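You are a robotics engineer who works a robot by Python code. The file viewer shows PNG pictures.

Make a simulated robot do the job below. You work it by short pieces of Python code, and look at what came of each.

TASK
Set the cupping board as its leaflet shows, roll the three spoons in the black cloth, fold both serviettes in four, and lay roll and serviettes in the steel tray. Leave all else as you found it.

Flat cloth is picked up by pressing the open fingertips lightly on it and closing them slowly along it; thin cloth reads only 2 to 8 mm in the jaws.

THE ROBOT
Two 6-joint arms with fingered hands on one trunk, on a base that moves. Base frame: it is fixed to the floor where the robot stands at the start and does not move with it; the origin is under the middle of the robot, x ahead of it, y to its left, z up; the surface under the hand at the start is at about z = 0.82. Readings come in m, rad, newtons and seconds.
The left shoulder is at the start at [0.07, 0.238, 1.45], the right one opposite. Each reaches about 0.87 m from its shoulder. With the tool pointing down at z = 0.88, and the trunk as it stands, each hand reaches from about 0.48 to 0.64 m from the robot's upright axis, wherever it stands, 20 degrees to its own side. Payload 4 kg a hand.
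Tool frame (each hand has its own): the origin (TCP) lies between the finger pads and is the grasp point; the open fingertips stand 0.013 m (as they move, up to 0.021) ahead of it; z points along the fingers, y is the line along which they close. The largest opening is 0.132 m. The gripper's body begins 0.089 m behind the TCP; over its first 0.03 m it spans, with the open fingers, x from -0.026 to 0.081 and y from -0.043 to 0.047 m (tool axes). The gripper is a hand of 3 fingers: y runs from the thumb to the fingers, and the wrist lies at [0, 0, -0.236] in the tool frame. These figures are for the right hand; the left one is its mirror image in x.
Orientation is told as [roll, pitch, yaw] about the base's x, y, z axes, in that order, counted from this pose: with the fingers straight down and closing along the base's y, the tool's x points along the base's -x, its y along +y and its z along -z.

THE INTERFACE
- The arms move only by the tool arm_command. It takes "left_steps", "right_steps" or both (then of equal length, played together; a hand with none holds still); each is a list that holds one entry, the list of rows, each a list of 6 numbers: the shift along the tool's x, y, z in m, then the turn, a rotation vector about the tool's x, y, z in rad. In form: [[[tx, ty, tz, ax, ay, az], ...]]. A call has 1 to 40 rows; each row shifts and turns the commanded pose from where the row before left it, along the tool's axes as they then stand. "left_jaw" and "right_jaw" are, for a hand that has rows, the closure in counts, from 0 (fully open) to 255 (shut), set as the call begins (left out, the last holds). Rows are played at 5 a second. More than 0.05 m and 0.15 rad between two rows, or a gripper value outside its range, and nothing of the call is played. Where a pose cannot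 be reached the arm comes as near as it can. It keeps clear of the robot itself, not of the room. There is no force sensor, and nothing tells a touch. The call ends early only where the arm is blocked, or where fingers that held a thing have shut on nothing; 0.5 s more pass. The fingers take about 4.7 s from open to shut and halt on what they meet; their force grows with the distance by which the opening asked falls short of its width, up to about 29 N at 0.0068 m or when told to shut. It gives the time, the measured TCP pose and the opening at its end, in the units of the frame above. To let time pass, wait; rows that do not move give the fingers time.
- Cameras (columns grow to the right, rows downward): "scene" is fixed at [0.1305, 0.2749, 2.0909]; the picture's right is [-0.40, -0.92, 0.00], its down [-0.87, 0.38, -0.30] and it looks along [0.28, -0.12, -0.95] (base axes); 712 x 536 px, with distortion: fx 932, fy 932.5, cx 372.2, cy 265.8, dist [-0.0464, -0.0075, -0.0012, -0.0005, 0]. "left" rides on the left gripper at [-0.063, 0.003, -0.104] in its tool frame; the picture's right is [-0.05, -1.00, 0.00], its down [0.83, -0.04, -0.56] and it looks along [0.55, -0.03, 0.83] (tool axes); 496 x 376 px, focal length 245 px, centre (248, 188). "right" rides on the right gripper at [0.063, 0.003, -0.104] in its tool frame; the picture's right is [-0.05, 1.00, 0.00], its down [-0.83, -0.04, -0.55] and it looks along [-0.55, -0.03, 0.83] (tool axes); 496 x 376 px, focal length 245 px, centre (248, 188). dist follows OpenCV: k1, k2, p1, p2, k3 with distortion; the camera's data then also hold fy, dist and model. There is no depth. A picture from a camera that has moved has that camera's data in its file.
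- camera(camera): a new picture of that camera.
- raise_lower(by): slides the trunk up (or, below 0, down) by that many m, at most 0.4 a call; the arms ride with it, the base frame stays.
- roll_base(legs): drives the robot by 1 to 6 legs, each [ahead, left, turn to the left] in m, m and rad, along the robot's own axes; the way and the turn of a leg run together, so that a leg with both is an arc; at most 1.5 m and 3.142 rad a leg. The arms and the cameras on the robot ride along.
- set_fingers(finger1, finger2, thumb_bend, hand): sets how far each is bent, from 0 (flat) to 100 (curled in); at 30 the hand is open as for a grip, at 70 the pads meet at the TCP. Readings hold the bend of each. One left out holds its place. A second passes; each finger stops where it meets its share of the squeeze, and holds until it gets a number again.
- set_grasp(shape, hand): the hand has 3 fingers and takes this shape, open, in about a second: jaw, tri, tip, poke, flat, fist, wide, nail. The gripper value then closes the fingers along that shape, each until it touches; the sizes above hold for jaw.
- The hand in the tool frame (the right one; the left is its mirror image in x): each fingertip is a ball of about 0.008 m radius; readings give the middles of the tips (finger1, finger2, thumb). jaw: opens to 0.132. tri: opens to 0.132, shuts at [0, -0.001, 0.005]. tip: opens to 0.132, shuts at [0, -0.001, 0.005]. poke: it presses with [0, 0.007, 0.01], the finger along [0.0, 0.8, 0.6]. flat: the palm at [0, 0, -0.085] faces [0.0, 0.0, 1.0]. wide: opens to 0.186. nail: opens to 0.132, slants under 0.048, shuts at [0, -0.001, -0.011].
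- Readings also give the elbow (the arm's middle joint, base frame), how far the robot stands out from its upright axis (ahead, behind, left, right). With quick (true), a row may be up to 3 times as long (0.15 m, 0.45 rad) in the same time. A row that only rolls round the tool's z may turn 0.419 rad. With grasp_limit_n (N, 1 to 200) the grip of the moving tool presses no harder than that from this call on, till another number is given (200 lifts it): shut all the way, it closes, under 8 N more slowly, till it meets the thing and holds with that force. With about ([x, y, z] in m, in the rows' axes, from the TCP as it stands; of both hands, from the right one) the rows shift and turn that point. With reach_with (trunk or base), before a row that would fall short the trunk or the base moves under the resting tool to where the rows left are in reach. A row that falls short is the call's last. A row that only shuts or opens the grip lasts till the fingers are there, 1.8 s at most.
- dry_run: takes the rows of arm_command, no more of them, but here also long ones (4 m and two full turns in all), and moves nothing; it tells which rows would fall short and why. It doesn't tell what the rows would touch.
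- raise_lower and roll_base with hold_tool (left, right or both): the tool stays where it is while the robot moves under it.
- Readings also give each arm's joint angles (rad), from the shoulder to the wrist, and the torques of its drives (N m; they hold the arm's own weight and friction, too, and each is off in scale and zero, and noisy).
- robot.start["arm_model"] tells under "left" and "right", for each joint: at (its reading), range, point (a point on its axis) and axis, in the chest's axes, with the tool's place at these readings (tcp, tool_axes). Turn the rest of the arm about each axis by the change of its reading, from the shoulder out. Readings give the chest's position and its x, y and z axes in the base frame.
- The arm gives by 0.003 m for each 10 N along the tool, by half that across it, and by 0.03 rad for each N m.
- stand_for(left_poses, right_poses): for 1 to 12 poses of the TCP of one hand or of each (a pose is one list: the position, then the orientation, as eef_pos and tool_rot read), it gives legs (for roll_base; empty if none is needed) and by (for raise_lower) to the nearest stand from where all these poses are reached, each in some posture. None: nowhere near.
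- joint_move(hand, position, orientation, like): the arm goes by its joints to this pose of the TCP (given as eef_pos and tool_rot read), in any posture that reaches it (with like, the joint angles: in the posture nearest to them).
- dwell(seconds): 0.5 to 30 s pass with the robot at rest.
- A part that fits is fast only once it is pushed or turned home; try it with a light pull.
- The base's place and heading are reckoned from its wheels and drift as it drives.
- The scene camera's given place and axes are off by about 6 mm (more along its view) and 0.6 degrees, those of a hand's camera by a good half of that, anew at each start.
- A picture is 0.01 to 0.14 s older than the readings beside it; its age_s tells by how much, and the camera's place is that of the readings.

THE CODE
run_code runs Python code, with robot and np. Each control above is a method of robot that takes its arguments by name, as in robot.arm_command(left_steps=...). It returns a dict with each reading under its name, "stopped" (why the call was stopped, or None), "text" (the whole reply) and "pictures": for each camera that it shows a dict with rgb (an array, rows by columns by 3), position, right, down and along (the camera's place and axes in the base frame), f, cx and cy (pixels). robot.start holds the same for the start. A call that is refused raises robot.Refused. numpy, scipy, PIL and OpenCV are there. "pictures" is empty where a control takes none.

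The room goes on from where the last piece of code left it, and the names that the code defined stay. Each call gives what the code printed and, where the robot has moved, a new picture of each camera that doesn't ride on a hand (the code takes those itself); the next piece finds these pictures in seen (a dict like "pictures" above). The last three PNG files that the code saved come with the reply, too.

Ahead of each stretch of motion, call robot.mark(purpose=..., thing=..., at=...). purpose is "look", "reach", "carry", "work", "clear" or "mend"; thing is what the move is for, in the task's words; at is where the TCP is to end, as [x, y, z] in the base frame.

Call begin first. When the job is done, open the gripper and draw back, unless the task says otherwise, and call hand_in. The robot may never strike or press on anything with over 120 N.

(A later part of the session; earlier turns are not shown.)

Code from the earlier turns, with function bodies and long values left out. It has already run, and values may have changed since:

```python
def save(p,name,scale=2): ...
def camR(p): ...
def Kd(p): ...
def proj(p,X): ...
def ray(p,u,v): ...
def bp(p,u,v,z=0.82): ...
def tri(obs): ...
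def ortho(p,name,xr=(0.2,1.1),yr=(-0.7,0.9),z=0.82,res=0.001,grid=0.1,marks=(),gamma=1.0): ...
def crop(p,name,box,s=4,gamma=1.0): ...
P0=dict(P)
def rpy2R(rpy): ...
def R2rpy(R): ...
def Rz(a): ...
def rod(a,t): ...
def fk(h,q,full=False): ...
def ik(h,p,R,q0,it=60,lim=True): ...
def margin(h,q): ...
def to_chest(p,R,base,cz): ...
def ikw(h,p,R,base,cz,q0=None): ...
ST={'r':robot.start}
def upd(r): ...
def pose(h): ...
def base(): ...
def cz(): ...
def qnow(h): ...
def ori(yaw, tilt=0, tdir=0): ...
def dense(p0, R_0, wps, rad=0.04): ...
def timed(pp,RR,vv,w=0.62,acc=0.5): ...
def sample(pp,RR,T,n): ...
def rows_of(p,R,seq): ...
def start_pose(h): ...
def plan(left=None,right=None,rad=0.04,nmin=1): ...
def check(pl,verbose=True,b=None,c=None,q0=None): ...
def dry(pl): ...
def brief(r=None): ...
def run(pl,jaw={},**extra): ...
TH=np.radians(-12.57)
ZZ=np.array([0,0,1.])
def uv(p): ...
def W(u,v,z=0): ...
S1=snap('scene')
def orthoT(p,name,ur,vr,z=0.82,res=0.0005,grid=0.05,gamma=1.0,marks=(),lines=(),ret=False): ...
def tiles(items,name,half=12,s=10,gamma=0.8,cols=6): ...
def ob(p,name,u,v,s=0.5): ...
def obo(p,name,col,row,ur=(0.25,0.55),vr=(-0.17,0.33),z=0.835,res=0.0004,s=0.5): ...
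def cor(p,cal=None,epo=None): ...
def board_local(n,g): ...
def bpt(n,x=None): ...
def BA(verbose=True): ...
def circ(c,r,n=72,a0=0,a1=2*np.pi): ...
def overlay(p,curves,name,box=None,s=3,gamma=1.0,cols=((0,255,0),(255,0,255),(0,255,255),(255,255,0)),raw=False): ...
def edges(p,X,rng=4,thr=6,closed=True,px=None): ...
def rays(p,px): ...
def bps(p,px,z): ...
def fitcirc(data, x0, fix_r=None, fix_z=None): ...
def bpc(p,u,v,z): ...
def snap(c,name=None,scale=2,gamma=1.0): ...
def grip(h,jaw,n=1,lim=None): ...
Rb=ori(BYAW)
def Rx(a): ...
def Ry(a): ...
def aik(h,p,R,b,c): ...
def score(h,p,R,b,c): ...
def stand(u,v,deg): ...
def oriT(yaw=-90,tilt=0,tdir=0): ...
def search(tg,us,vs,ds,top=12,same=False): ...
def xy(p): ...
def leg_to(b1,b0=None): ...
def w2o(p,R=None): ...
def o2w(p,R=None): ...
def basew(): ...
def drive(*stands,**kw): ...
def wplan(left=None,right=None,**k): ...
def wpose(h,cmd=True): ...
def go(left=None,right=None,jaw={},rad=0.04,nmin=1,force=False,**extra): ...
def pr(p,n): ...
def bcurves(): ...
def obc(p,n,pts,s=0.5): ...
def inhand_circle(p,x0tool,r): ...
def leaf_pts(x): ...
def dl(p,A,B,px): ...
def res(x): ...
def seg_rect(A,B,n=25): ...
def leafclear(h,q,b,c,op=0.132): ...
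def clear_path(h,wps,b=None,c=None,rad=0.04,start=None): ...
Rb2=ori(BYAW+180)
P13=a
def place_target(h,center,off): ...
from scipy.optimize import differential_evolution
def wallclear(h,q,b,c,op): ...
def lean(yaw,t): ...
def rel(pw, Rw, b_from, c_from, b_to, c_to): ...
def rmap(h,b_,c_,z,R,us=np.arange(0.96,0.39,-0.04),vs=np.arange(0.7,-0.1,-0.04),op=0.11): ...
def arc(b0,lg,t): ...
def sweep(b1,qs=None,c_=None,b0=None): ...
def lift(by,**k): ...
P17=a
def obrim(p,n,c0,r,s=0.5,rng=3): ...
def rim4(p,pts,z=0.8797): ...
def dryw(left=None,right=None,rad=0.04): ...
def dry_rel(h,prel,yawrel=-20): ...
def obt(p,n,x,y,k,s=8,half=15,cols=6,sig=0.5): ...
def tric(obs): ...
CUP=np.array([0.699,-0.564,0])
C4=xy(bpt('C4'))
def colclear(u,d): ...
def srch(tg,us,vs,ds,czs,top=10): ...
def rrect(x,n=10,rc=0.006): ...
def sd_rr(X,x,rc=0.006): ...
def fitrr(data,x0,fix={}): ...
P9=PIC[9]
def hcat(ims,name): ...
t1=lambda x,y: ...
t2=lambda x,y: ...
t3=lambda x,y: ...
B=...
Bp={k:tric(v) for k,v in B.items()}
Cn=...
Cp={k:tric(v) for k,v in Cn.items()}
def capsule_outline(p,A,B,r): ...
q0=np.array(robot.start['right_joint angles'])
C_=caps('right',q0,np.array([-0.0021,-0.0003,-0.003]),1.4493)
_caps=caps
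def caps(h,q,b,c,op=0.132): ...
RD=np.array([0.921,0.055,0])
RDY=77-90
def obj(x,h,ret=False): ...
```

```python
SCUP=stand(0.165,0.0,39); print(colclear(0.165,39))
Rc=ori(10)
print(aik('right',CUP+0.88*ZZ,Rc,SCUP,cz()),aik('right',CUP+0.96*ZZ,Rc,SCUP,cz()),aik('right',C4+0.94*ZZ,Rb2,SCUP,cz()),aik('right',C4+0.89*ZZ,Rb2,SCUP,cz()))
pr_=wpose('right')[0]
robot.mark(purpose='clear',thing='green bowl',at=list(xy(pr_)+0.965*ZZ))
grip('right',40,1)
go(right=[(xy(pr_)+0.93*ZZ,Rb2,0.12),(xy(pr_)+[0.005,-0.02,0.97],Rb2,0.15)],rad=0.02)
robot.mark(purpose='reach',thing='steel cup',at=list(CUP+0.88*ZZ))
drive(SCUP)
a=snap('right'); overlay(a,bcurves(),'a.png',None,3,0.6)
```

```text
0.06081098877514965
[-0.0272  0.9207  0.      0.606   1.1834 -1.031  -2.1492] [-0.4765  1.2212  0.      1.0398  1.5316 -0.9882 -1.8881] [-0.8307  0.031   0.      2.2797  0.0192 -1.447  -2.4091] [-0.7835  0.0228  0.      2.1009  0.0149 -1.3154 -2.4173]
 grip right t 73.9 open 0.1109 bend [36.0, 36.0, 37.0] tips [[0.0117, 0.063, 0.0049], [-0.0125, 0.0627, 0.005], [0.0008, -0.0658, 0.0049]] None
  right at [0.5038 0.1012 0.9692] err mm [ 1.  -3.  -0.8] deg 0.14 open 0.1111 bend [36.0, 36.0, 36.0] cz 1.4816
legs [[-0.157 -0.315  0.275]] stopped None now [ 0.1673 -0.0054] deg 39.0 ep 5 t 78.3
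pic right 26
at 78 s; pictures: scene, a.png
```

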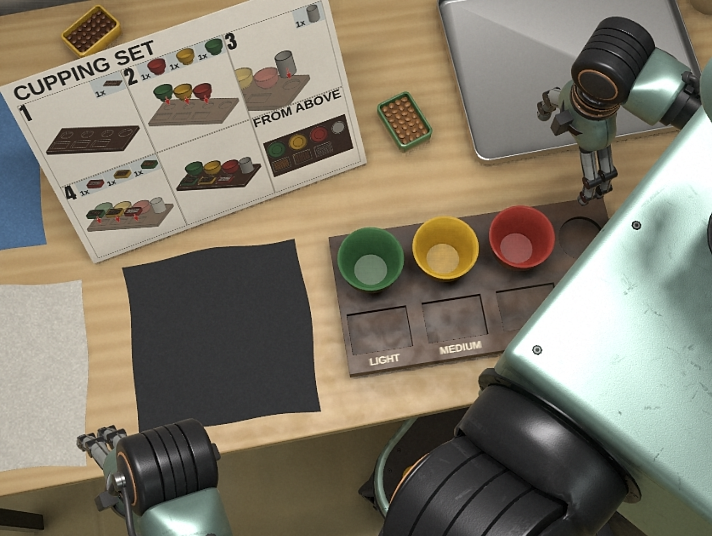

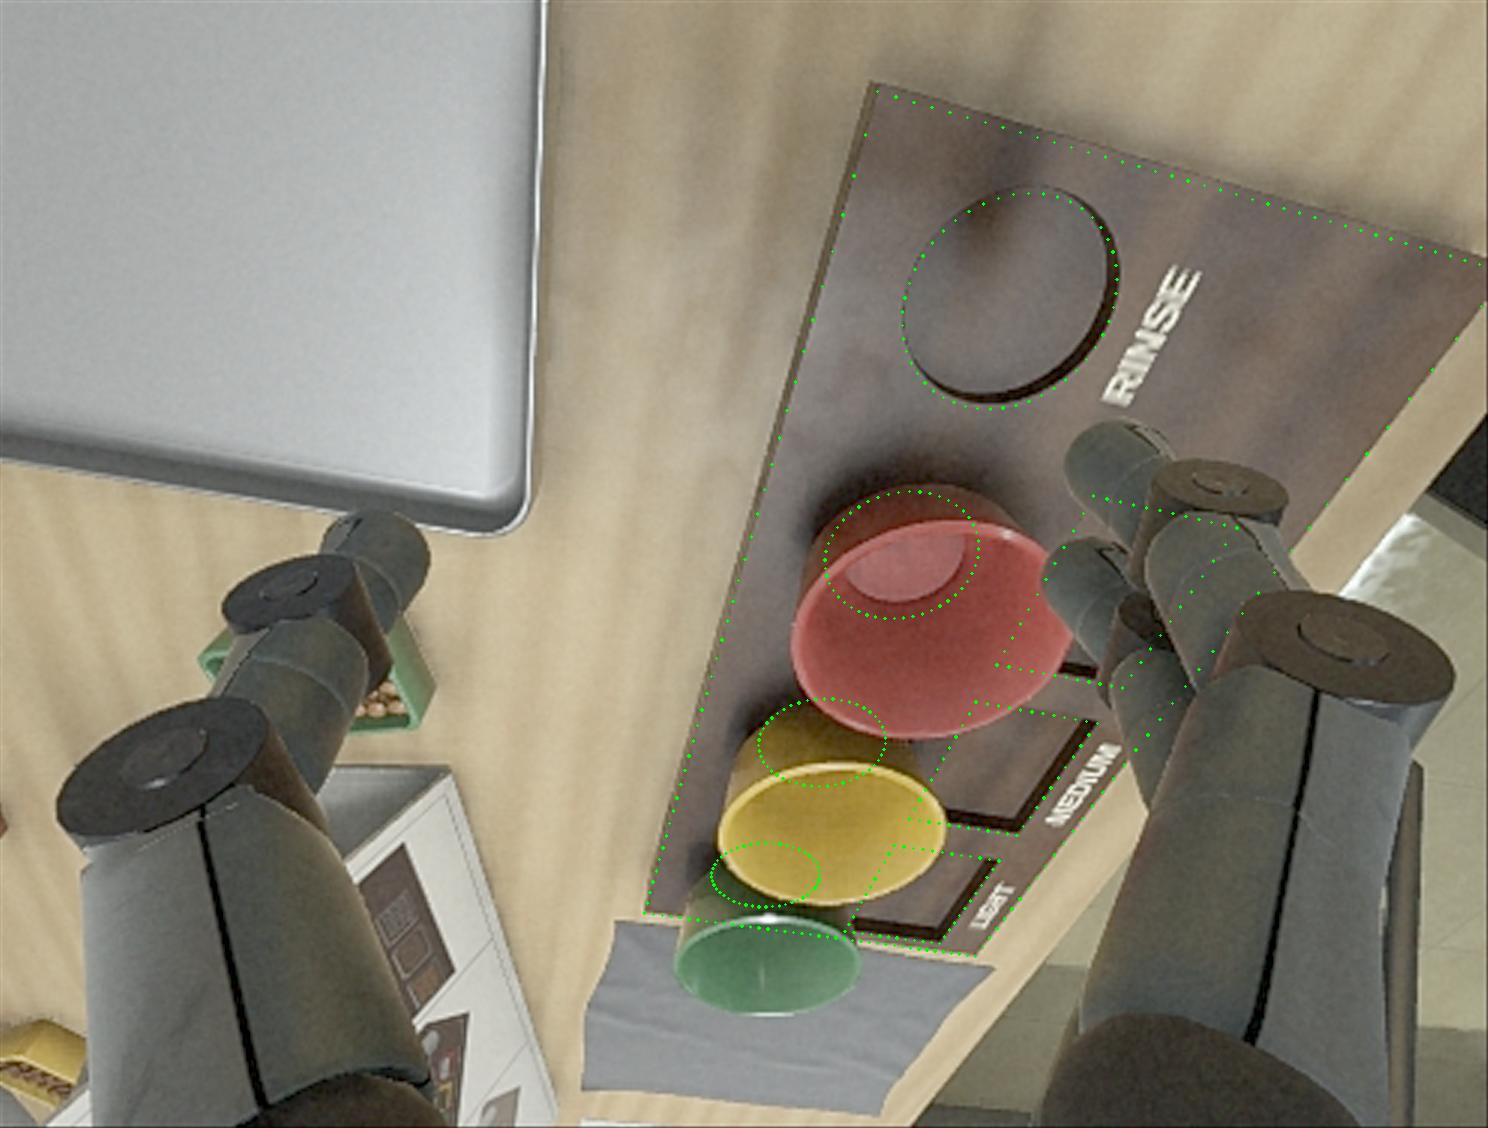

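```python
obc(a,'C4',np.array([(1040,185),(1120,280),(985,403),(902,320),(1085,355),(945,218)])/3)
for n,u,v in [('BFR',877,85),('kFR',616,920),('kNR',996,968),('kFL',582,1089),('kNL',880,1116),('BFL',643,912),('BNL',975,955)]: ob(a,n,u/3,v/3,0.7)
BA()
Rc=ori(-10)
wp=[(W(0.74,-0.17,0.965),ori(35)),(CUP+[-0.01,0.015,0.945],Rc,0.15)]
clear_path('right',wp+[(CUP+0.88*ZZ,Rc)],rad=0.08)
go(right=wp,rad=0.08)
a=snap('right'); overlay(a,[circ(CUP+0.9*ZZ,0.03)],'a.png',None,3,0.8)
```

```text
fit [ 0.4156 -0.182   0.8407  0.0327] inl 1.0
rms 0.43
scene [ 0.1 -1.9  1.8 -2.2 -3.9  0. ] sd [3.3 3.8 1.5 2.9 2.4 0.9]
left [-1.5 -2.8 -0.4 -3.3  3.9 -1.2] sd [0.9 1.3 1.2 1.9 1.9 1.4]
right [ 1.2 -4.2 -4.6  2.3  0.3  2.3] sd [0.3 1.  1.4 1.2 1.1 1. ]
board [ 0.4075  0.0719 -0.0326  0.8408  0.8196  0.1053  0.0421  0.1504 -0.1557 -0.0449  0.      0.0831  0.0583  0.4003  0.2001] sd [0.0003 0.0003 0.0009 0.0017 0.0018]
{1: array([-0.0029, -0.0027, -0.0023]), 2: array([-0.0023, -0.0055, -0.0063]), 3: array([-0.    , -0.    , -0.0091]), 4: array([-0.0045, -0.0032, -0.0122]), 5: array([-0.0089, -0.0004, -0.0133])}
big [(6, 'sp1', array([-1.4, -0.7]))]
right rows 19 min margin 0.27 leaflet clearance (0.25, 'f2', array([ 0.505, -0.178,  0.968]))
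  right at [ 0.7054 -0.5417  0.9446] err mm [ 0.8 -0.1 -0.4] deg 0.47 open 0.1111 bend [36.0, 36.0, 36.0] cz 1.4816
pic right 27
at 82 s; pictures: scene, a.png
```

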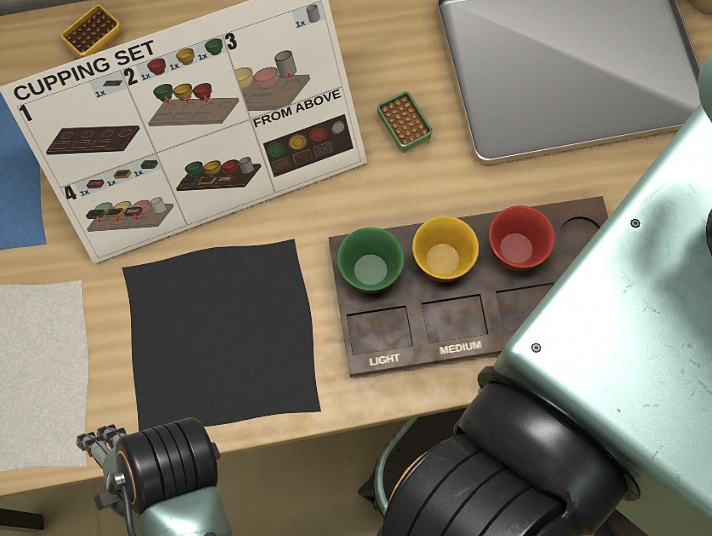

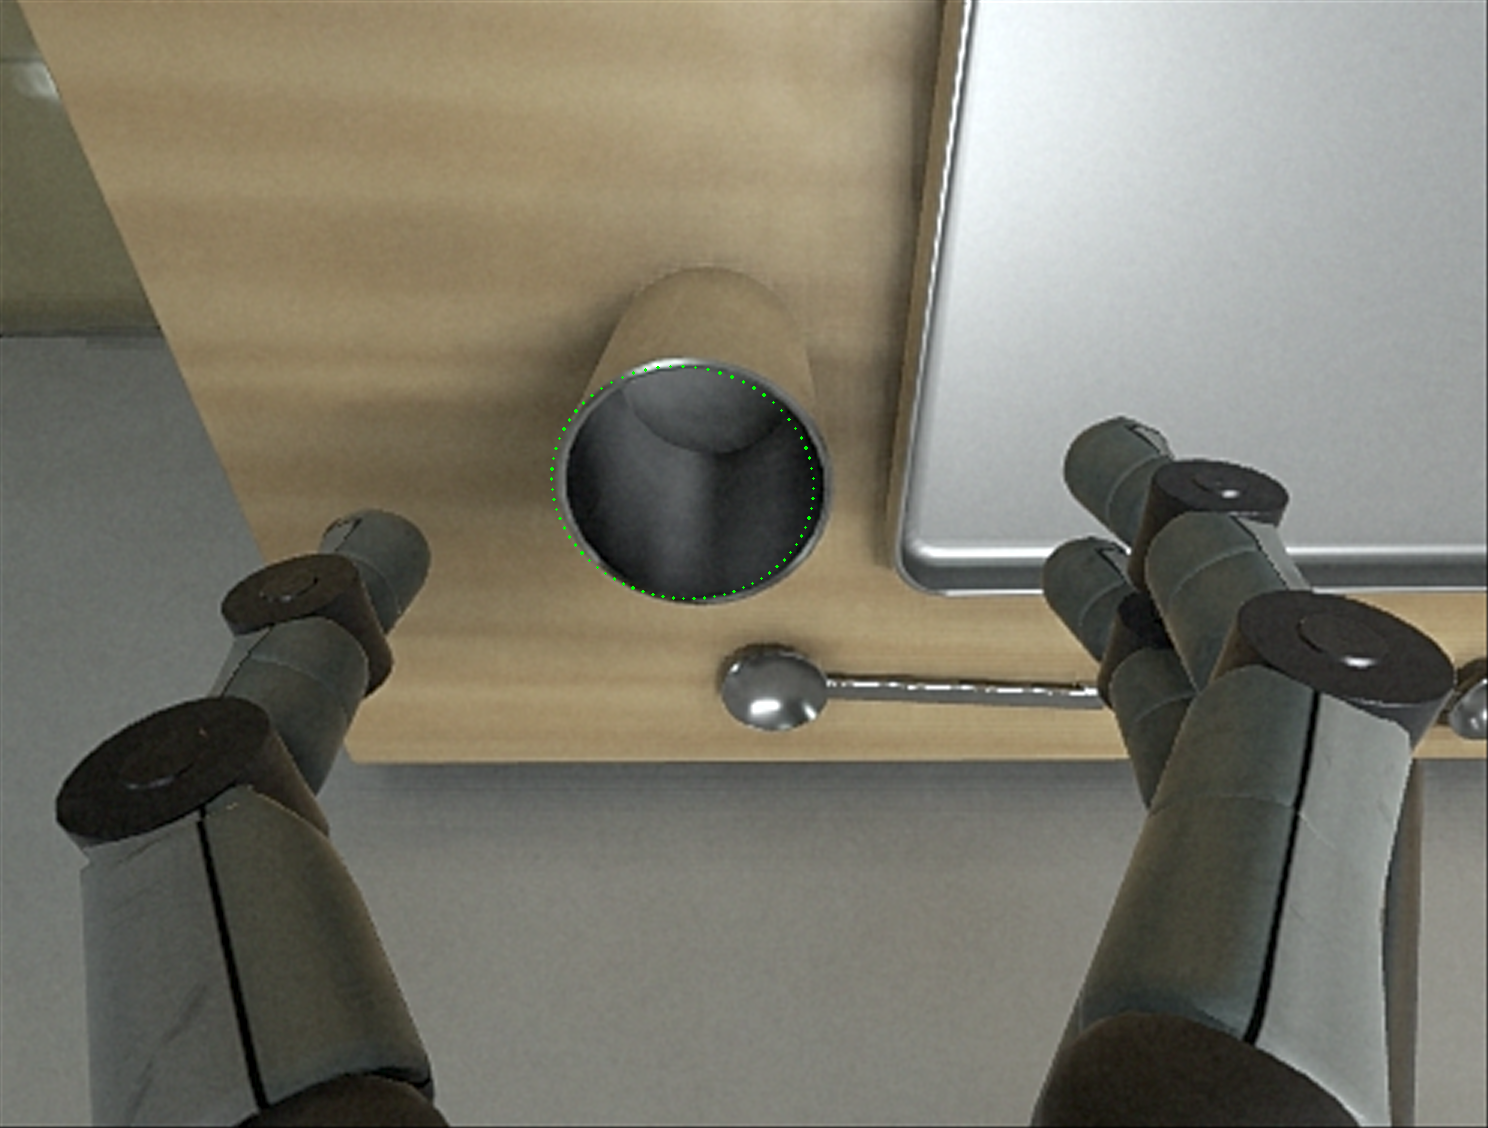

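```python
P27=a
pts=np.array([(558,480),(833,484),(693,359),(697,605)])/3
for z in (0.895,0.9,0.905):
    x=fitcirc([(a,pts)],[0.699,-0.56,z,0.03],fix_z=z); print('  base near pt dist',np.linalg.norm(bpc(a,705/3,267/3,0.82)[:2]-x[:2]))
x=fitcirc([(a,pts)],[0.699,-0.56,0.9,0.03],fix_z=0.9); CUP=xy(x)
go(right=[(CUP+0.915*ZZ,Rc,0.1),(CUP+0.881*ZZ,Rc,0.07)],rad=0.02)
b=snap('right')
e2=edges(b,circ(x[:3],x[3]+0.0005),4)
x=fitcirc([(a,pts),(b,e2)],x); overlay(b,[e2,circ(x[:3],x[3])],'a.png',(120,80,380,300),4,0.8); print(wpose('right',False)[0])
```

```text
fit [ 0.7024 -0.5621  0.895   0.0327] inl 1.0
  base near pt dist 0.03585653192762998
fit [ 0.6999 -0.5612  0.9     0.0317] inl 1.0
  base near pt dist 0.033156008520252106
fit [ 0.6973 -0.5603  0.905   0.0306] inl 1.0
  base near pt dist 0.03045959067989801
fit [ 0.6999 -0.5612  0.9     0.0317] inl 1.0
  right at [ 0.7161 -0.553   0.8815] err mm [0.5 0.6 0.5] deg 0.26 open 0.1111 bend [36.0, 36.0, 36.0] cz 1.4816
pic right 28
fit [ 0.6971 -0.5605  0.905   0.0306] inl 0.73
[ 0.7003 -0.5606  0.8815]
at 84 s; pictures: scene, a.png
```

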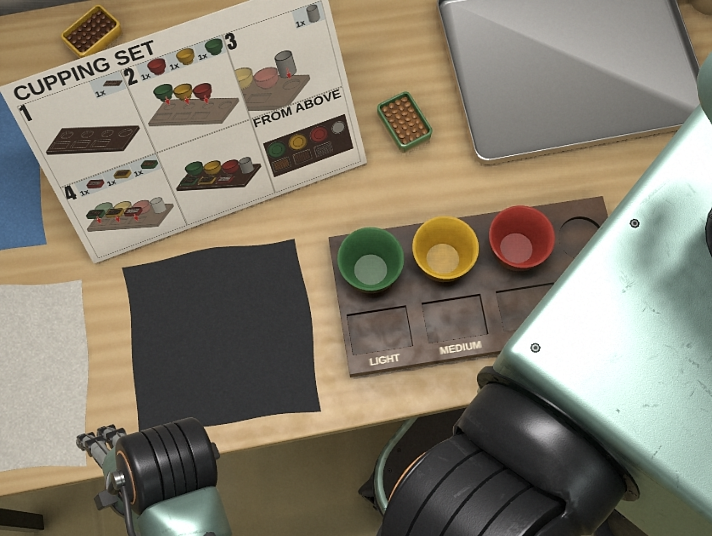

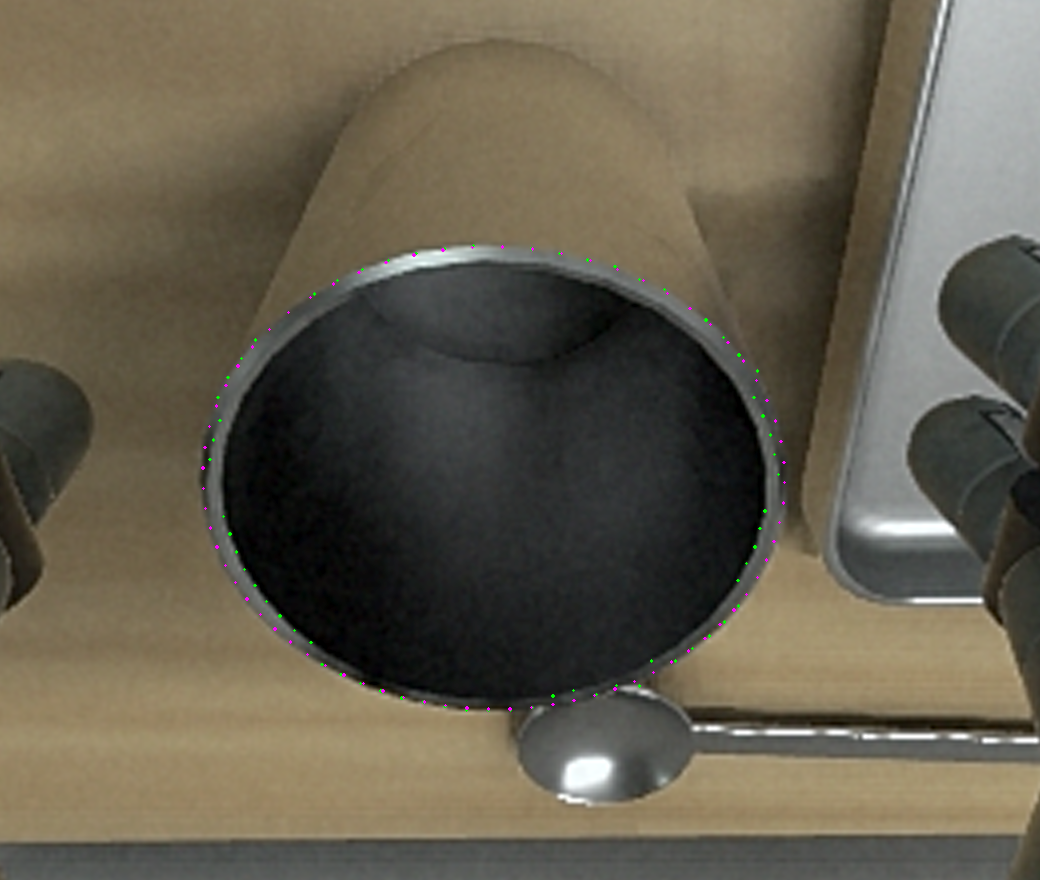

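```python
P28=b; CUP=xy(x); CUP_R=0.0306
go(right=[(CUP+[-0.0004,-0.0005,0.881],Rc,0.02)],jaw={'right':255},nmin=8,grasp_limit_n=10)
if ST['r']['right_opening']>0.064: grip('right',255,1)
print(ST['r']['right_opening'],ST['r']['right_fingertips'])
assert 0.05<ST['r']['right_opening']<0.064
C4=xy(bpt('C4'))
wp=[(CUP+[0,0.005,0.94],Rc,0.1),(W(0.73,-0.17,0.945),ori(35)),(C4+[0.01,-0.003,0.93],Rb2),(C4+0.913*ZZ,Rb2,0.08)]
clear_path('right',wp)
robot.mark(purpose='carry',thing='steel cup',at=list(C4+0.893*ZZ))
go(right=wp,rad=0.06)
a=snap('right'); off=inhand_circle(a,[0,0,-0.0235],CUP_R); print(off)
pm,Rm=wpose('right',False)
overlay(a,bcurves()+[circ(pm+Rm@off,CUP_R),circ(pm+Rm@(off+[0,0,0.085]),CUP_R)],'a.png',None,3,0.6)
```

```text
right at [ 0.713  -0.5526  0.881 ] err mm [ 0.5  0.9 -0. ] deg 0.26 open 0.0535 bend [55.0, 56.0, 52.0] cz 1.4816
0.0535 [[0.012, 0.0333, 0.0047], [-0.0128, 0.0305, 0.0052], [0.0011, -0.039, 0.003]]
right rows 18 min margin 0.18 leaflet clearance (0.294, 'f1', array([ 0.612, -0.289,  0.941]))
  right at [ 0.4256 -0.1744  0.9143] err mm [-0.5  1.6  1.3] deg 0.17 open 0.0532 bend [55.0, 56.0, 52.0] cz 1.4816
pic right 29
fit [ 0.4163 -0.1794  0.9359  0.0306] inl 0.58
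[ 0.0009 -0.0016 -0.0216]
at 93 s; pictures: scene, a.png
```

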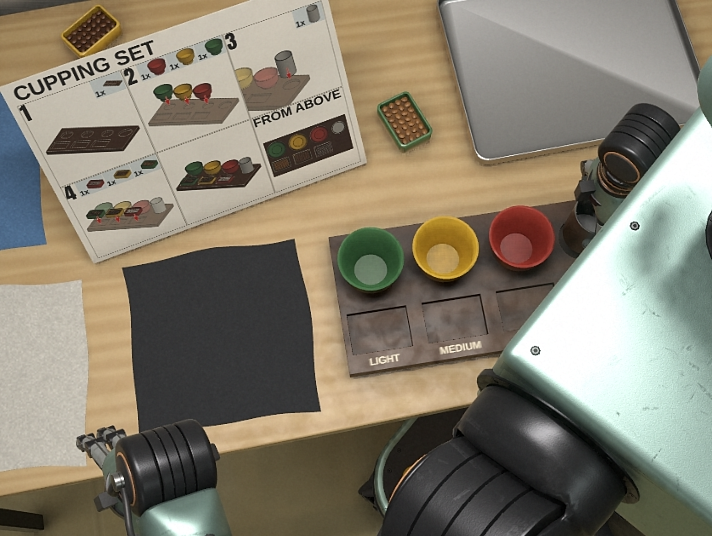

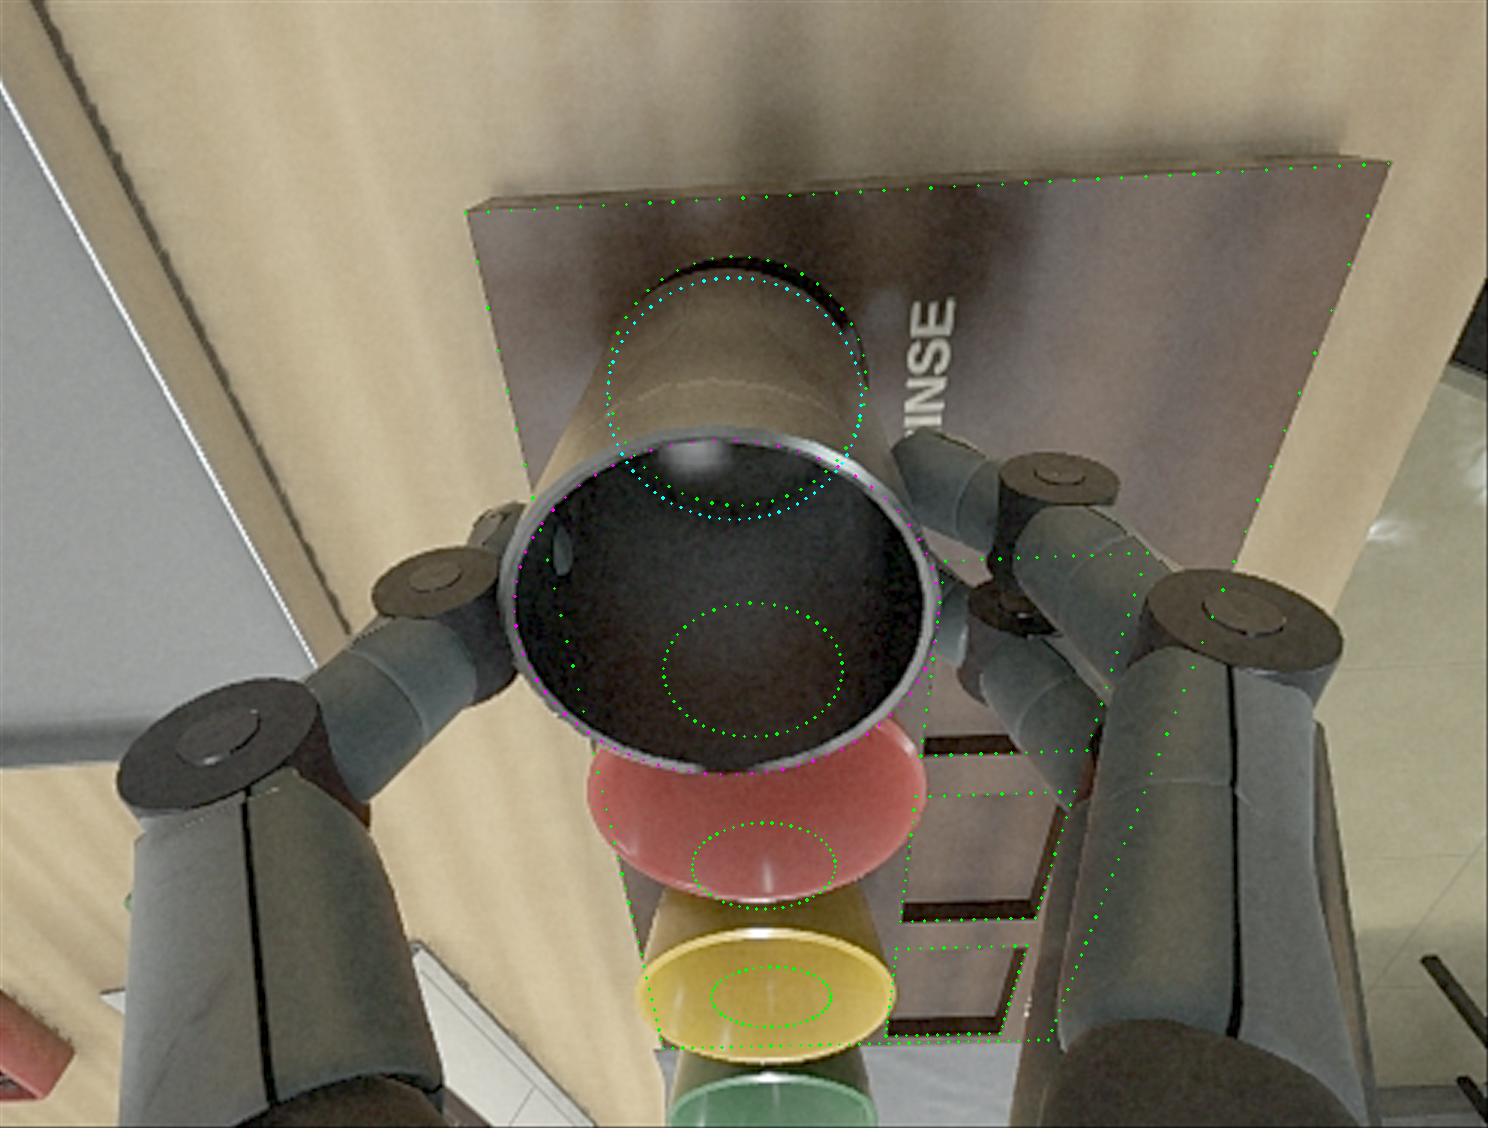

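```python
for n,u,v in [('BFR',467,212),('BNR',1390,163),('R2FL',901,922),('R1FL',886,1036),('R1NR',1026,946)]: ob(a,n,u/3,v/3,0.5)
x=fitcirc([(a,np.array([(497,590),(940,600),(715,426),(725,773)])/3)],np.r_[C4[:2],0.937,0.0306],fix_r=CUP_R)
bb=bps(a,np.array([(738,268),(680,281),(800,285)])/3,x[2]-0.085); print(np.linalg.norm(bb[:,:2]-x[:2],axis=1),x[:3]-C4)
off=Rm.T@(x[:3]-pm); print(off)
overlay(a,bcurves()+[circ(x[:3],CUP_R),circ(x[:3]-[0,0,0.085],CUP_R)],'a.png',(150,60,340,280),5,0.5)
```

```text
fit [ 0.4163 -0.1828  0.9385  0.0306] inl 1.0
[0.0302 0.0293 0.0309] [ 0.001  -0.003   0.9385]
[ 0.0041 -0.0025 -0.0242]
at 93 s; pictures: a.png
```

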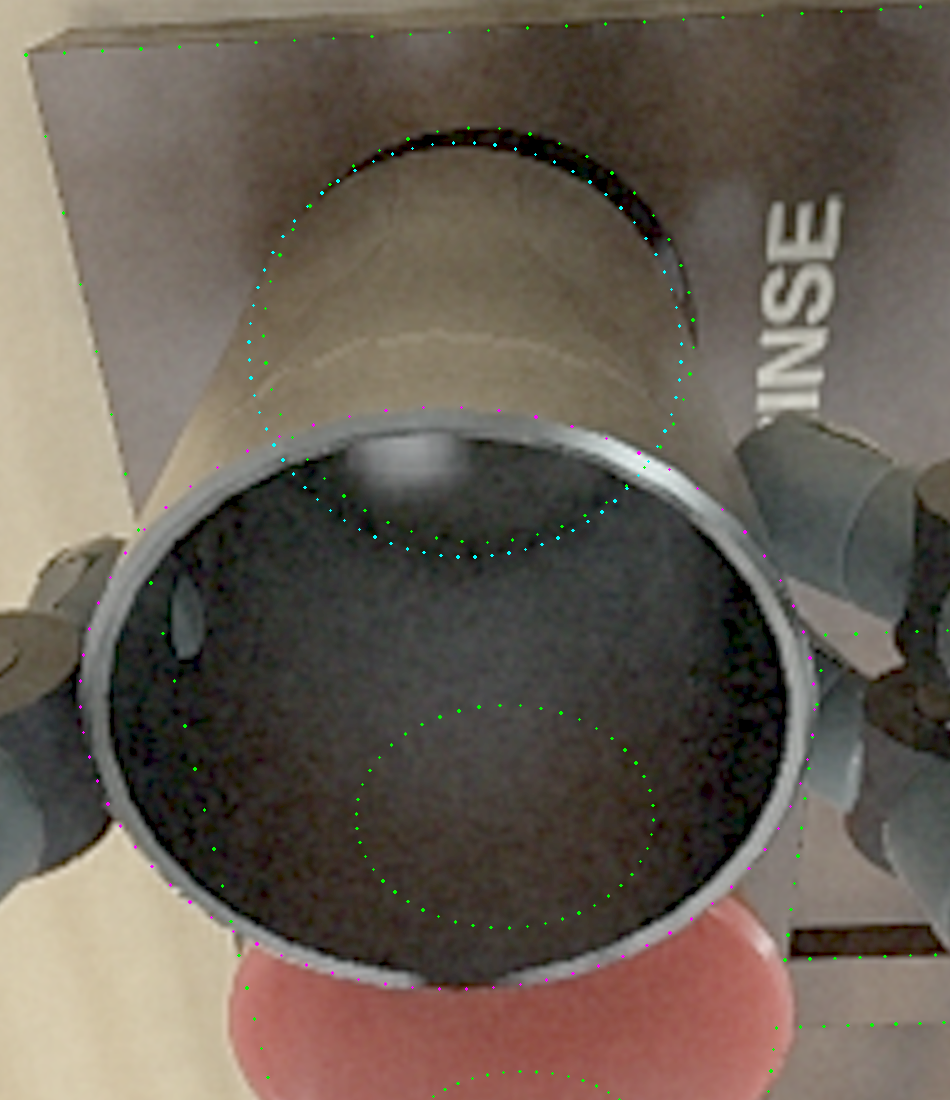

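```python
BA(False); C4=xy(bpt('C4'))
t=place_target('right',C4,off+[-0.0003,0,0]); print(t-C4)
go(right=[(t+0.908*ZZ,Rb2,0.02),(t+0.8925*ZZ,Rb2,0.03)],rad=0.002)
b=snap('right'); pm,Rm=wpose('right',False); print(pm+Rm@off-C4)
overlay(b,bcurves()+[circ(C4+0.917*ZZ,CUP_R)],'a.png',(150,60,340,280),4,0.5)
```

```text
[-0.001   0.0027  0.    ]
  right at [ 0.4244 -0.1723  0.8933] err mm [-0.5  1.   0.8] deg 0.11 open 0.0532 bend [55.0, 56.0, 52.0] cz 1.4817
pic right 30
[-0.0001 -0.001   0.9175]
at 95 s; pictures: scene, a.png
```

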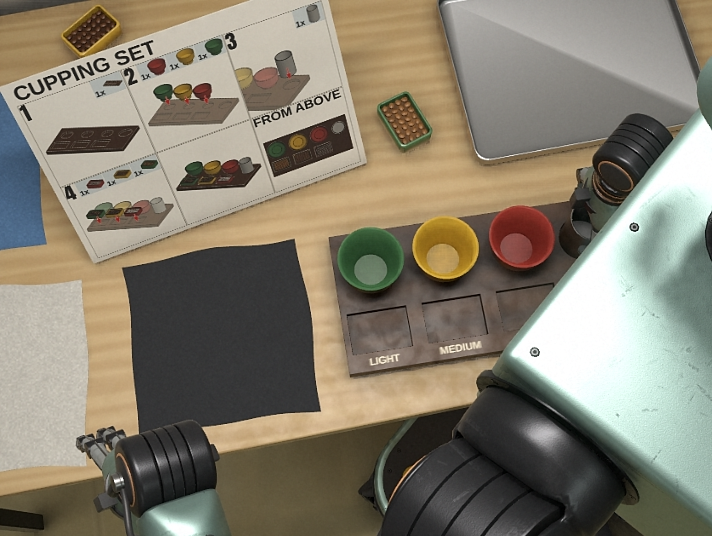

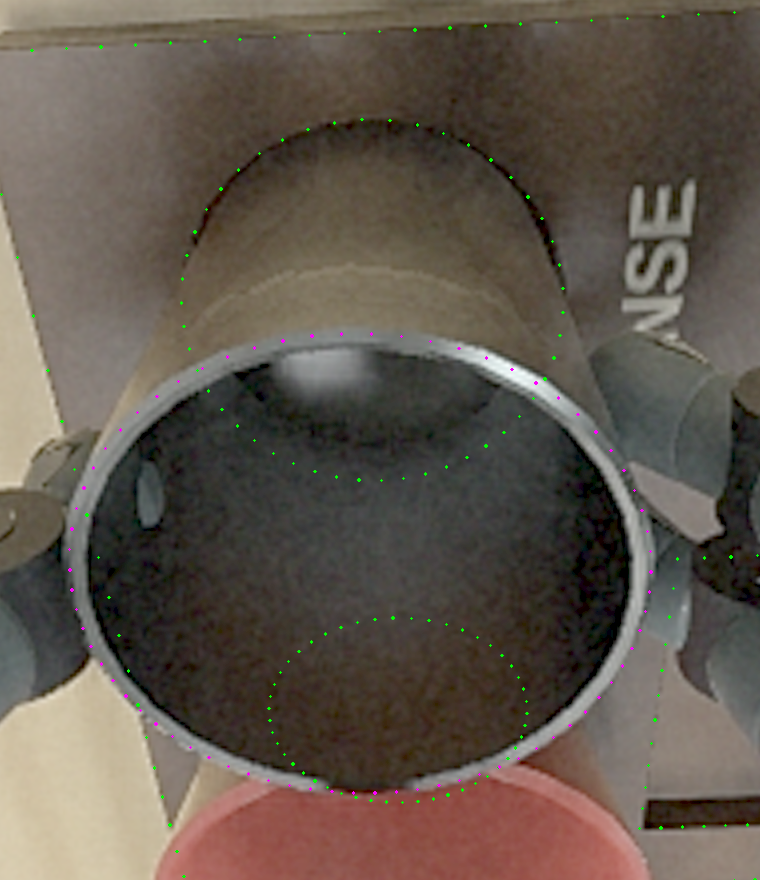

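```python
def obj2(x,c_,dmax,ret=False):
    v,d,t=x; u=0.246-0.033+0.055*np.cos(np.radians(d))-0.1*np.sin(np.radians(d))
    r=obj([u,v,d,c_,t,0],'right',ret)
    return (round(u,3),r) if ret else r
for c_ in (1.26,1.3,1.35,1.4,1.45):
  for dmax in (50,70):
    s=differential_evolution(obj2,[(-0.1,0.6),(20,dmax),(-4,4)],args=(c_,dmax),maxiter=20,popsize=10,seed=1,polish=False,tol=1e-4)
    print(c_,s.x,obj2(s.x,c_,dmax,True))
```

```text
1.26 [ 0.2654 49.8226  3.9444] (np.float64(0.172), ((0.035, 'fore1'), np.float64(0.034593167456221145), np.float64(0.21710468023263663), np.float64(0.0010000000000000009), array([ 0.2834,  0.852 ,  0.    ,  1.2884,  0.8529, -1.719 , -0.901 ])))
1.26 [ 0.1365 68.6312  3.768 ] (np.float64(0.14), ((0.049, 'fore1'), np.float64(0.03511134236152052), np.float64(0.14676381898965496), np.float64(0.0010000000000000009), array([ 0.0485,  1.1354,  0.    ,  1.157 ,  1.1971, -1.4919, -0.7465])))
1.3 [ 0.2349 49.9719  2.5173] (np.float64(0.172), ((0.026, 'fore1'), np.float64(0.040470356700772085), np.float64(0.2660034150728279), np.float64(0.0009999999999999731), array([ 0.3381,  0.7204,  0.    ,  1.195 ,  0.6968, -1.6562, -0.9343])))
1.3 [ 0.1566 69.5685  3.6285] (np.float64(0.138), ((0.044, 'fore1'), np.float64(0.035682938856758044), np.float64(0.1306951787370092), np.float64(0.0010000000000000286), array([-0.0437,  1.1253,  0.    ,  1.0914,  1.2327, -1.3783, -0.8013])))
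1.35 [ 0.1624 49.8759  3.9505] (np.float64(0.172), ((0.015, 'fore1'), np.float64(0.03462188192643894), np.float64(0.34413243097523805), np.float64(0.0010000000000000009), array([ 0.576 ,  0.4943,  0.    ,  0.837 ,  0.4451, -1.5409, -1.0195])))
1.35 [ 0.2173 69.7378  3.9498] (np.float64(0.138), ((0.038, 'fore1'), np.float64(0.0343799047660615), np.float64(0.09996573057396274), np.float64(0.0010000000000000009), array([-0.1921,  1.1204,  0.    ,  0.9852,  1.3369, -1.2212, -0.9343])))
1.4 [ 0.5567 49.9041  3.8945] (np.float64(0.172), ((0.023, 'fore1'), np.float64(0.03518645372146139), np.float64(0.10173654771771334), np.float64(0.0010000000000000009), array([ 0.0815,  0.9921,  0.    ,  0.4517,  1.2015, -1.1658, -1.6951])))
1.4 [ 0.4264 69.0788  3.191 ] (np.float64(0.139), ((0.039, 'fore1'), np.float64(0.037688529855095125), np.float64(0.11223940573414182), np.float64(0.0010000000000000009), array([-0.4516,  1.0968,  0.    ,  0.576 ,  1.747 , -1.0053, -1.5201])))
1.45 [ 0.4415 49.9661  3.4983] (np.float64(0.172), ((0.024, 'fore1'), np.float64(0.03669575666893959), np.float64(0.1062787429242199), np.float64(0.0009999999999999731), array([ 0.2768,  0.7984,  0.    ,  0.4563,  0.906 , -1.1288, -1.5157])))
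1.45 [ 0.3619 68.3919  0.8458] (np.float64(0.14), ((0.031, 'fore1'), np.float64(0.047458957645599646), np.float64(0.10510208823819811), np.float64(0.0009999999999999731), array([-0.1012,  0.9442,  0.    ,  0.4551,  1.3671, -0.9813, -1.4541])))
at 95 s; pictures: none, as the robot has not moved
```

```python
SR=stand(0.139,0.155,68); CR=1.30; Rd=ori(RDY)
E=(W(0.85,0.06,0.93),ori(RDY))
PG=(RD+[-0.004,-0.012,0.885],Rd,0.1)
print(colclear(0.139,68))
pr_=wpose('right')[0]
wr=[(xy(pr_)+0.955*ZZ,Rb2,0.12),(W(0.66,-0.04,0.95),ori(30)),E]
clear_path('right',wr,rad=0.04)
b0=basew(); lg=leg_to(SR,b0)
for t in np.linspace(0,1,6):
    b_=arc(b0,lg,t); q=aik('right',*E,b_,cz()); print(uv(b_).round(3),'col %.3f'%colclear(uv(b_)[0],np.degrees(b_[2]-TH)),q.round(2),leafclear('right',q,b_,cz(),0.1))
for c_ in (1.44,1.38,1.34,1.30):
    q=aik('right',*E,SR,c_); print(c_,q.round(2),leafclear('right',q,SR,c_,0.1))
clear_path('right',[PG,(RD+0.84*ZZ,Rd)],SR,CR,start=E)
print(aik('right',*PG[:2],SR,CR))
```

```text
0.034884977181196375
right rows 16 min margin 0.16 leaflet clearance (0.107, 'f1', array([ 0.77 , -0.146,  0.937]))
[ 0.167 -0.003] col 0.059 [ 0.6   0.26  0.    0.8   0.21 -1.42 -1.06] (0.129, 'f1')
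[0.168 0.029] col 0.047 [ 0.38  0.45  0.    1.04  0.42 -1.47 -1.01] (0.129, 'f1')
[0.165 0.062] col 0.038 [ 0.16  0.67  0.    1.17  0.67 -1.41 -0.93] (0.129, 'f1')
[0.16  0.094] col 0.033 [-0.11  0.9   0.    1.23  0.96 -1.25 -0.86] (0.129, 'f1')
[0.151 0.125] col 0.032 [-0.45  1.12  0.    1.22  1.31 -1.   -0.85] (0.129, 'f1')
[0.139 0.155] col 0.035 [-0.84  1.29  0.    1.15  1.77 -0.72 -1.01] (0.129, 'f1')
Traceback (most recent call last):
  File "code61", line 13, in <module>
    q=aik('right',*E,SR,c_); print(c_,q.round(2),leafclear('right',q,SR,c_,0.1))
                                      ^^^^^^^
AttributeError: 'NoneType' object has no attribute 'round'
at 95 s; pictures: none, as the robot has not moved
```

```python
E=(W(0.88,0.145,0.895),ori(RDY))
Eh=(E[0]+[0,0,cz()-CR],E[1])
wr=[(xy(pr_)+0.95*ZZ,Rb2,0.12),(W(0.70,-0.02,0.97),ori(30,6,20)),Eh]
clear_path('right',wr,rad=0.04)
for c_ in np.linspace(cz(),CR,5):
    q=aik('right',*Eh,basew(),cz()); print(c_,q.round(2),leafclear('right',q,basew(),c_,0.1))
for t in np.linspace(0,1,6):
    b_=arc(b0,lg,t); q=aik('right',*E,b_,CR); print(uv(b_).round(3),q.round(2),leafclear('right',q,b_,CR,0.1),'left',uv(caps('left',qnow('left'),b_,CR)['f1'][0]),caps('left',qnow('left'),b_,CR)['f1'][0][2].round(3))
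clear_path('right',[PG,(RD+0.84*ZZ,Rd)],SR,CR,start=E)
print(aik('right',*PG[:2],SR,CR))
```

```text
right rows 17 min margin 0.16 leaflet clearance (0.05, 'f1', array([ 0.825, -0.088,  1.044]))
1.4817 [ 0.88  0.17  0.    0.79  0.11 -1.69 -1.  ] (0.09, 'f1')
1.436275 [ 0.88  0.17  0.    0.79  0.11 -1.69 -1.  ] (0.077, 'cam')
1.39085 [ 0.88  0.17  0.    0.79  0.11 -1.69 -1.  ] (0.065, 'cam')
1.345425 [ 0.88  0.17  0.    0.79  0.11 -1.69 -1.  ] (0.073, 'cam')
1.3 [ 0.88  0.17  0.    0.79  0.11 -1.69 -1.  ] (0.078, 'wrist')
[ 0.167 -0.003] [ 0.88  0.17  0.    0.79  0.11 -1.69 -1.  ] (0.078, 'wrist') left [0.2533 0.5649] 0.891
[0.168 0.029] [ 0.67  0.38  0.    1.1   0.3  -1.8  -0.96] (0.079, 'wrist') left [0.1963 0.6032] 0.891
[0.165 0.062] [ 0.47  0.64  0.    1.28  0.58 -1.8  -0.86] (0.082, 'wrist') left [0.1356 0.6356] 0.891
[0.16  0.094] [ 0.18  0.96  0.    1.39  0.94 -1.64 -0.73] (0.086, 'cam') left [0.072  0.6616] 0.891
Traceback (most recent call last):
  File "code62", line 9, in <module>
    b_=arc(b0,lg,t); q=aik('right',*E,b_,CR); print(uv(b_).round(3),q.round(2),leafclear('right',q,b_,CR,0.1),'left',uv(caps('left',qnow('left'),b_,CR)['f1'][0]),caps('left',qnow('left'),b_,CR)['f1'][0][2].round(3))
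                                                                    ^^^^^^^
AttributeError: 'NoneType' object has no attribute 'round'
at 95 s; pictures: none, as the robot has not moved
```

```python
out=[]
Ep=W(0.89,0.195,0.885)
for d in (55,60,65,70):
  u=0.246-0.034+0.055*np.cos(np.radians(d))-0.1*np.sin(np.radians(d))
  for v in np.arange(0.0,0.3,0.02):
    for c_ in (1.27,1.3,1.33):
      b_=stand(u,v,d); q=aik('right',RD+0.84*ZZ,Rd,b_,c_); qe=aik('right',Ep,Rd,b_,c_); qp=aik('right',*PG[:2],b_,c_)
      if q is None or qe is None or qp is None or qe[1]>1.3 or min(margin('right',x_).min() for x_ in (q,qe,qp))<0.1: continue
      out.append((leafclear('right',q,b_,c_,0.1)[0],leafclear('right',qp,b_,c_,0.1)[0],u,v,d,c_,q[1],qe[1]))
out.sort(reverse=True); print(np.array(out[:16]).round(3))
```

```text
[[ 0.039  0.049  0.137  0.06  70.     1.27   0.933  1.272]
 [ 0.039  0.048  0.145  0.1   65.     1.27   0.886  1.204]
 [ 0.038  0.048  0.153  0.16  60.     1.27   0.898  1.238]
 [ 0.038  0.048  0.137  0.04  70.     1.27   0.874  1.165]
 [ 0.038  0.047  0.145  0.08  65.     1.27   0.828  1.107]
 [ 0.037  0.047  0.153  0.14  60.     1.27   0.836  1.133]
 [ 0.037  0.046  0.153  0.12  60.     1.27   0.778  1.045]
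 [ 0.036  0.047  0.137  0.02  70.     1.27   0.819  1.077]
 [ 0.036  0.046  0.145  0.06  65.     1.27   0.773  1.024]
 [ 0.035  0.049  0.137  0.08  70.     1.3    0.935  1.274]
 [ 0.035  0.046  0.162  0.2   55.     1.27   0.844  1.153]
 [ 0.035  0.044  0.153  0.1   60.     1.27   0.723  0.966]
 [ 0.034  0.048  0.145  0.12  65.     1.3    0.892  1.21 ]
 [ 0.034  0.047  0.162  0.22  55.     1.27   0.907  1.262]
 [ 0.034  0.045  0.145  0.04  65.     1.27   0.721  0.95 ]
 [ 0.034  0.044  0.162  0.18  55.     1.27   0.783  1.062]]
at 95 s; pictures: none, as the robot has not moved
```

```python
SR=stand(0.153,0.13,60); CR=1.27
ph,Rh=rel(Ep,Rd,SR,CR,basew(),cz()); print(uv(ph),ph,np.degrees(R2rpy(Rh)))
wr=[(xy(pr_)+0.95*ZZ,Rb2,0.12),(W(0.72,-0.10,0.99),ori(20,6,0)),(ph,Rh)]
clear_path('right',wr,rad=0.04)
pl_,Rl_=wpose('left'); hd=np.degrees(basew()[2])
wl=[(pl_+Rz(basew()[2])@np.array([0.05,0.0,0.10]),ori(-115+hd,40,40+hd))]
clear_path('left',wl)
dryw(left=wl,right=wr)
sweep(SR,{'right':aik('right',Ep,Rd,SR,CR),'left':aik('left',*wl[0],basew(),cz())},CR)
```

```text
[ 0.8779 -0.2075] [ 0.8117 -0.3936  1.0967] [  0.       0.     -34.0605]
right rows 19 min margin 0.16 leaflet clearance (0.226, 'f1', array([ 0.665, -0.252,  0.989]))
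left rows 5 min margin 0.07 leaflet clearance (0.354, 'f1', array([0.299, 0.497, 1.074]))
19 every row is in reach
base [ 0.167 -0.003] col 0.059 | l tcp [0.22 0.58] z 0.95 leaf (0.27, 'f1') wall 0.68 | r tcp [ 0.88 -0.21] z 0.89 leaf (0.383, 'f1') wall 0.06
base [0.168 0.019] col 0.051 | l tcp [0.18 0.6 ] z 0.95 leaf (0.301, 'f1') wall 0.71 | r tcp [ 0.89 -0.14] z 0.89 leaf (0.326, 'cam') wall 0.05
base [0.168 0.042] col 0.045 | l tcp [0.15 0.63] z 0.95 leaf (0.337, 'f1') wall 0.75 | r tcp [ 0.9  -0.08] z 0.89 leaf (0.269, 'cam') wall 0.04
base [0.166 0.064] col 0.040 | l tcp [0.11 0.65] z 0.95 leaf (0.375, 'f1') wall 0.79 | r tcp [ 0.9  -0.01] z 0.89 leaf (0.213, 'cam') wall 0.04
base [0.163 0.086] col 0.036 | l tcp [0.07 0.66] z 0.95 leaf (0.416, 'f1') wall 0.83 | r tcp [0.9  0.06] z 0.89 leaf (0.159, 'cam') wall 0.04
base [0.159 0.108] col 0.034 | l tcp [0.03 0.68] z 0.95 leaf (0.458, 'f1') wall 0.87 | r tcp [0.9  0.13] z 0.89 leaf (0.109, 'wrist') wall 0.04
base [0.153 0.13 ] col 0.034 | l tcp [-0.01  0.69] z 0.95 leaf (0.501, 'f1') wall 0.91 | r tcp [0.89 0.19] z 0.89 leaf (0.064, 'wrist') wall 0.05
at 95 s; pictures: scene
```

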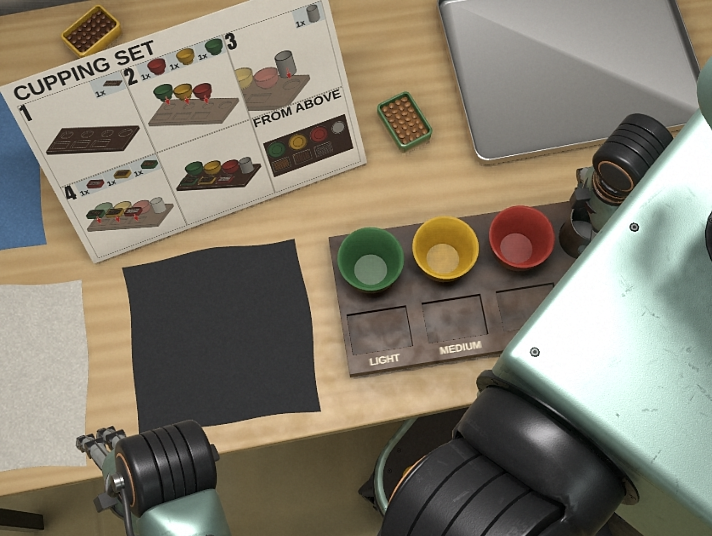

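```python
robot.mark(purpose='clear',thing='steel cup',at=list(xy(pr_)+0.95*ZZ))
grip('right',80,1)
robot.mark(purpose='reach',thing='red dish',at=list(RD+0.84*ZZ))
go(left=wl,right=wr,jaw={'right':58})
P31=snap('right')
lift(CR-cz())
P32=snap('right','r2.png',2,0.8)
print(wpose('right',False)[0],wpose('left',False)[0])
crop(P31,'r1.png',(0,0,496,376),2,0.8)
```

```text
grip right t 96.3 open 0.0873 bend [43.0, 43.0, 44.0] tips [[0.0116, 0.0525, 0.0053], [-0.0126, 0.0531, 0.0056], [0.0001, -0.0546, 0.0045]] None
  left at [0.3423 0.5186 1.1638] err mm [ 1.2 -0.6  0.5] deg 0.19 open 0.132 bend [30.0, 30.0, 30.0] cz 1.4816
  right at [ 0.8257 -0.3843  1.0972] err mm [0.7 0.4 0.5] deg 0.17 open 0.1001 bend [39.0, 39.0, 40.0] cz 1.4816
pic right 31
trunk 1.2694 None [-0.716, 0.224]
pic right 32
[ 0.8115 -0.3931  0.8863] [0.3401 0.5161 0.9526]
at 104 s; pictures: scene, r2.png, r1.png
```

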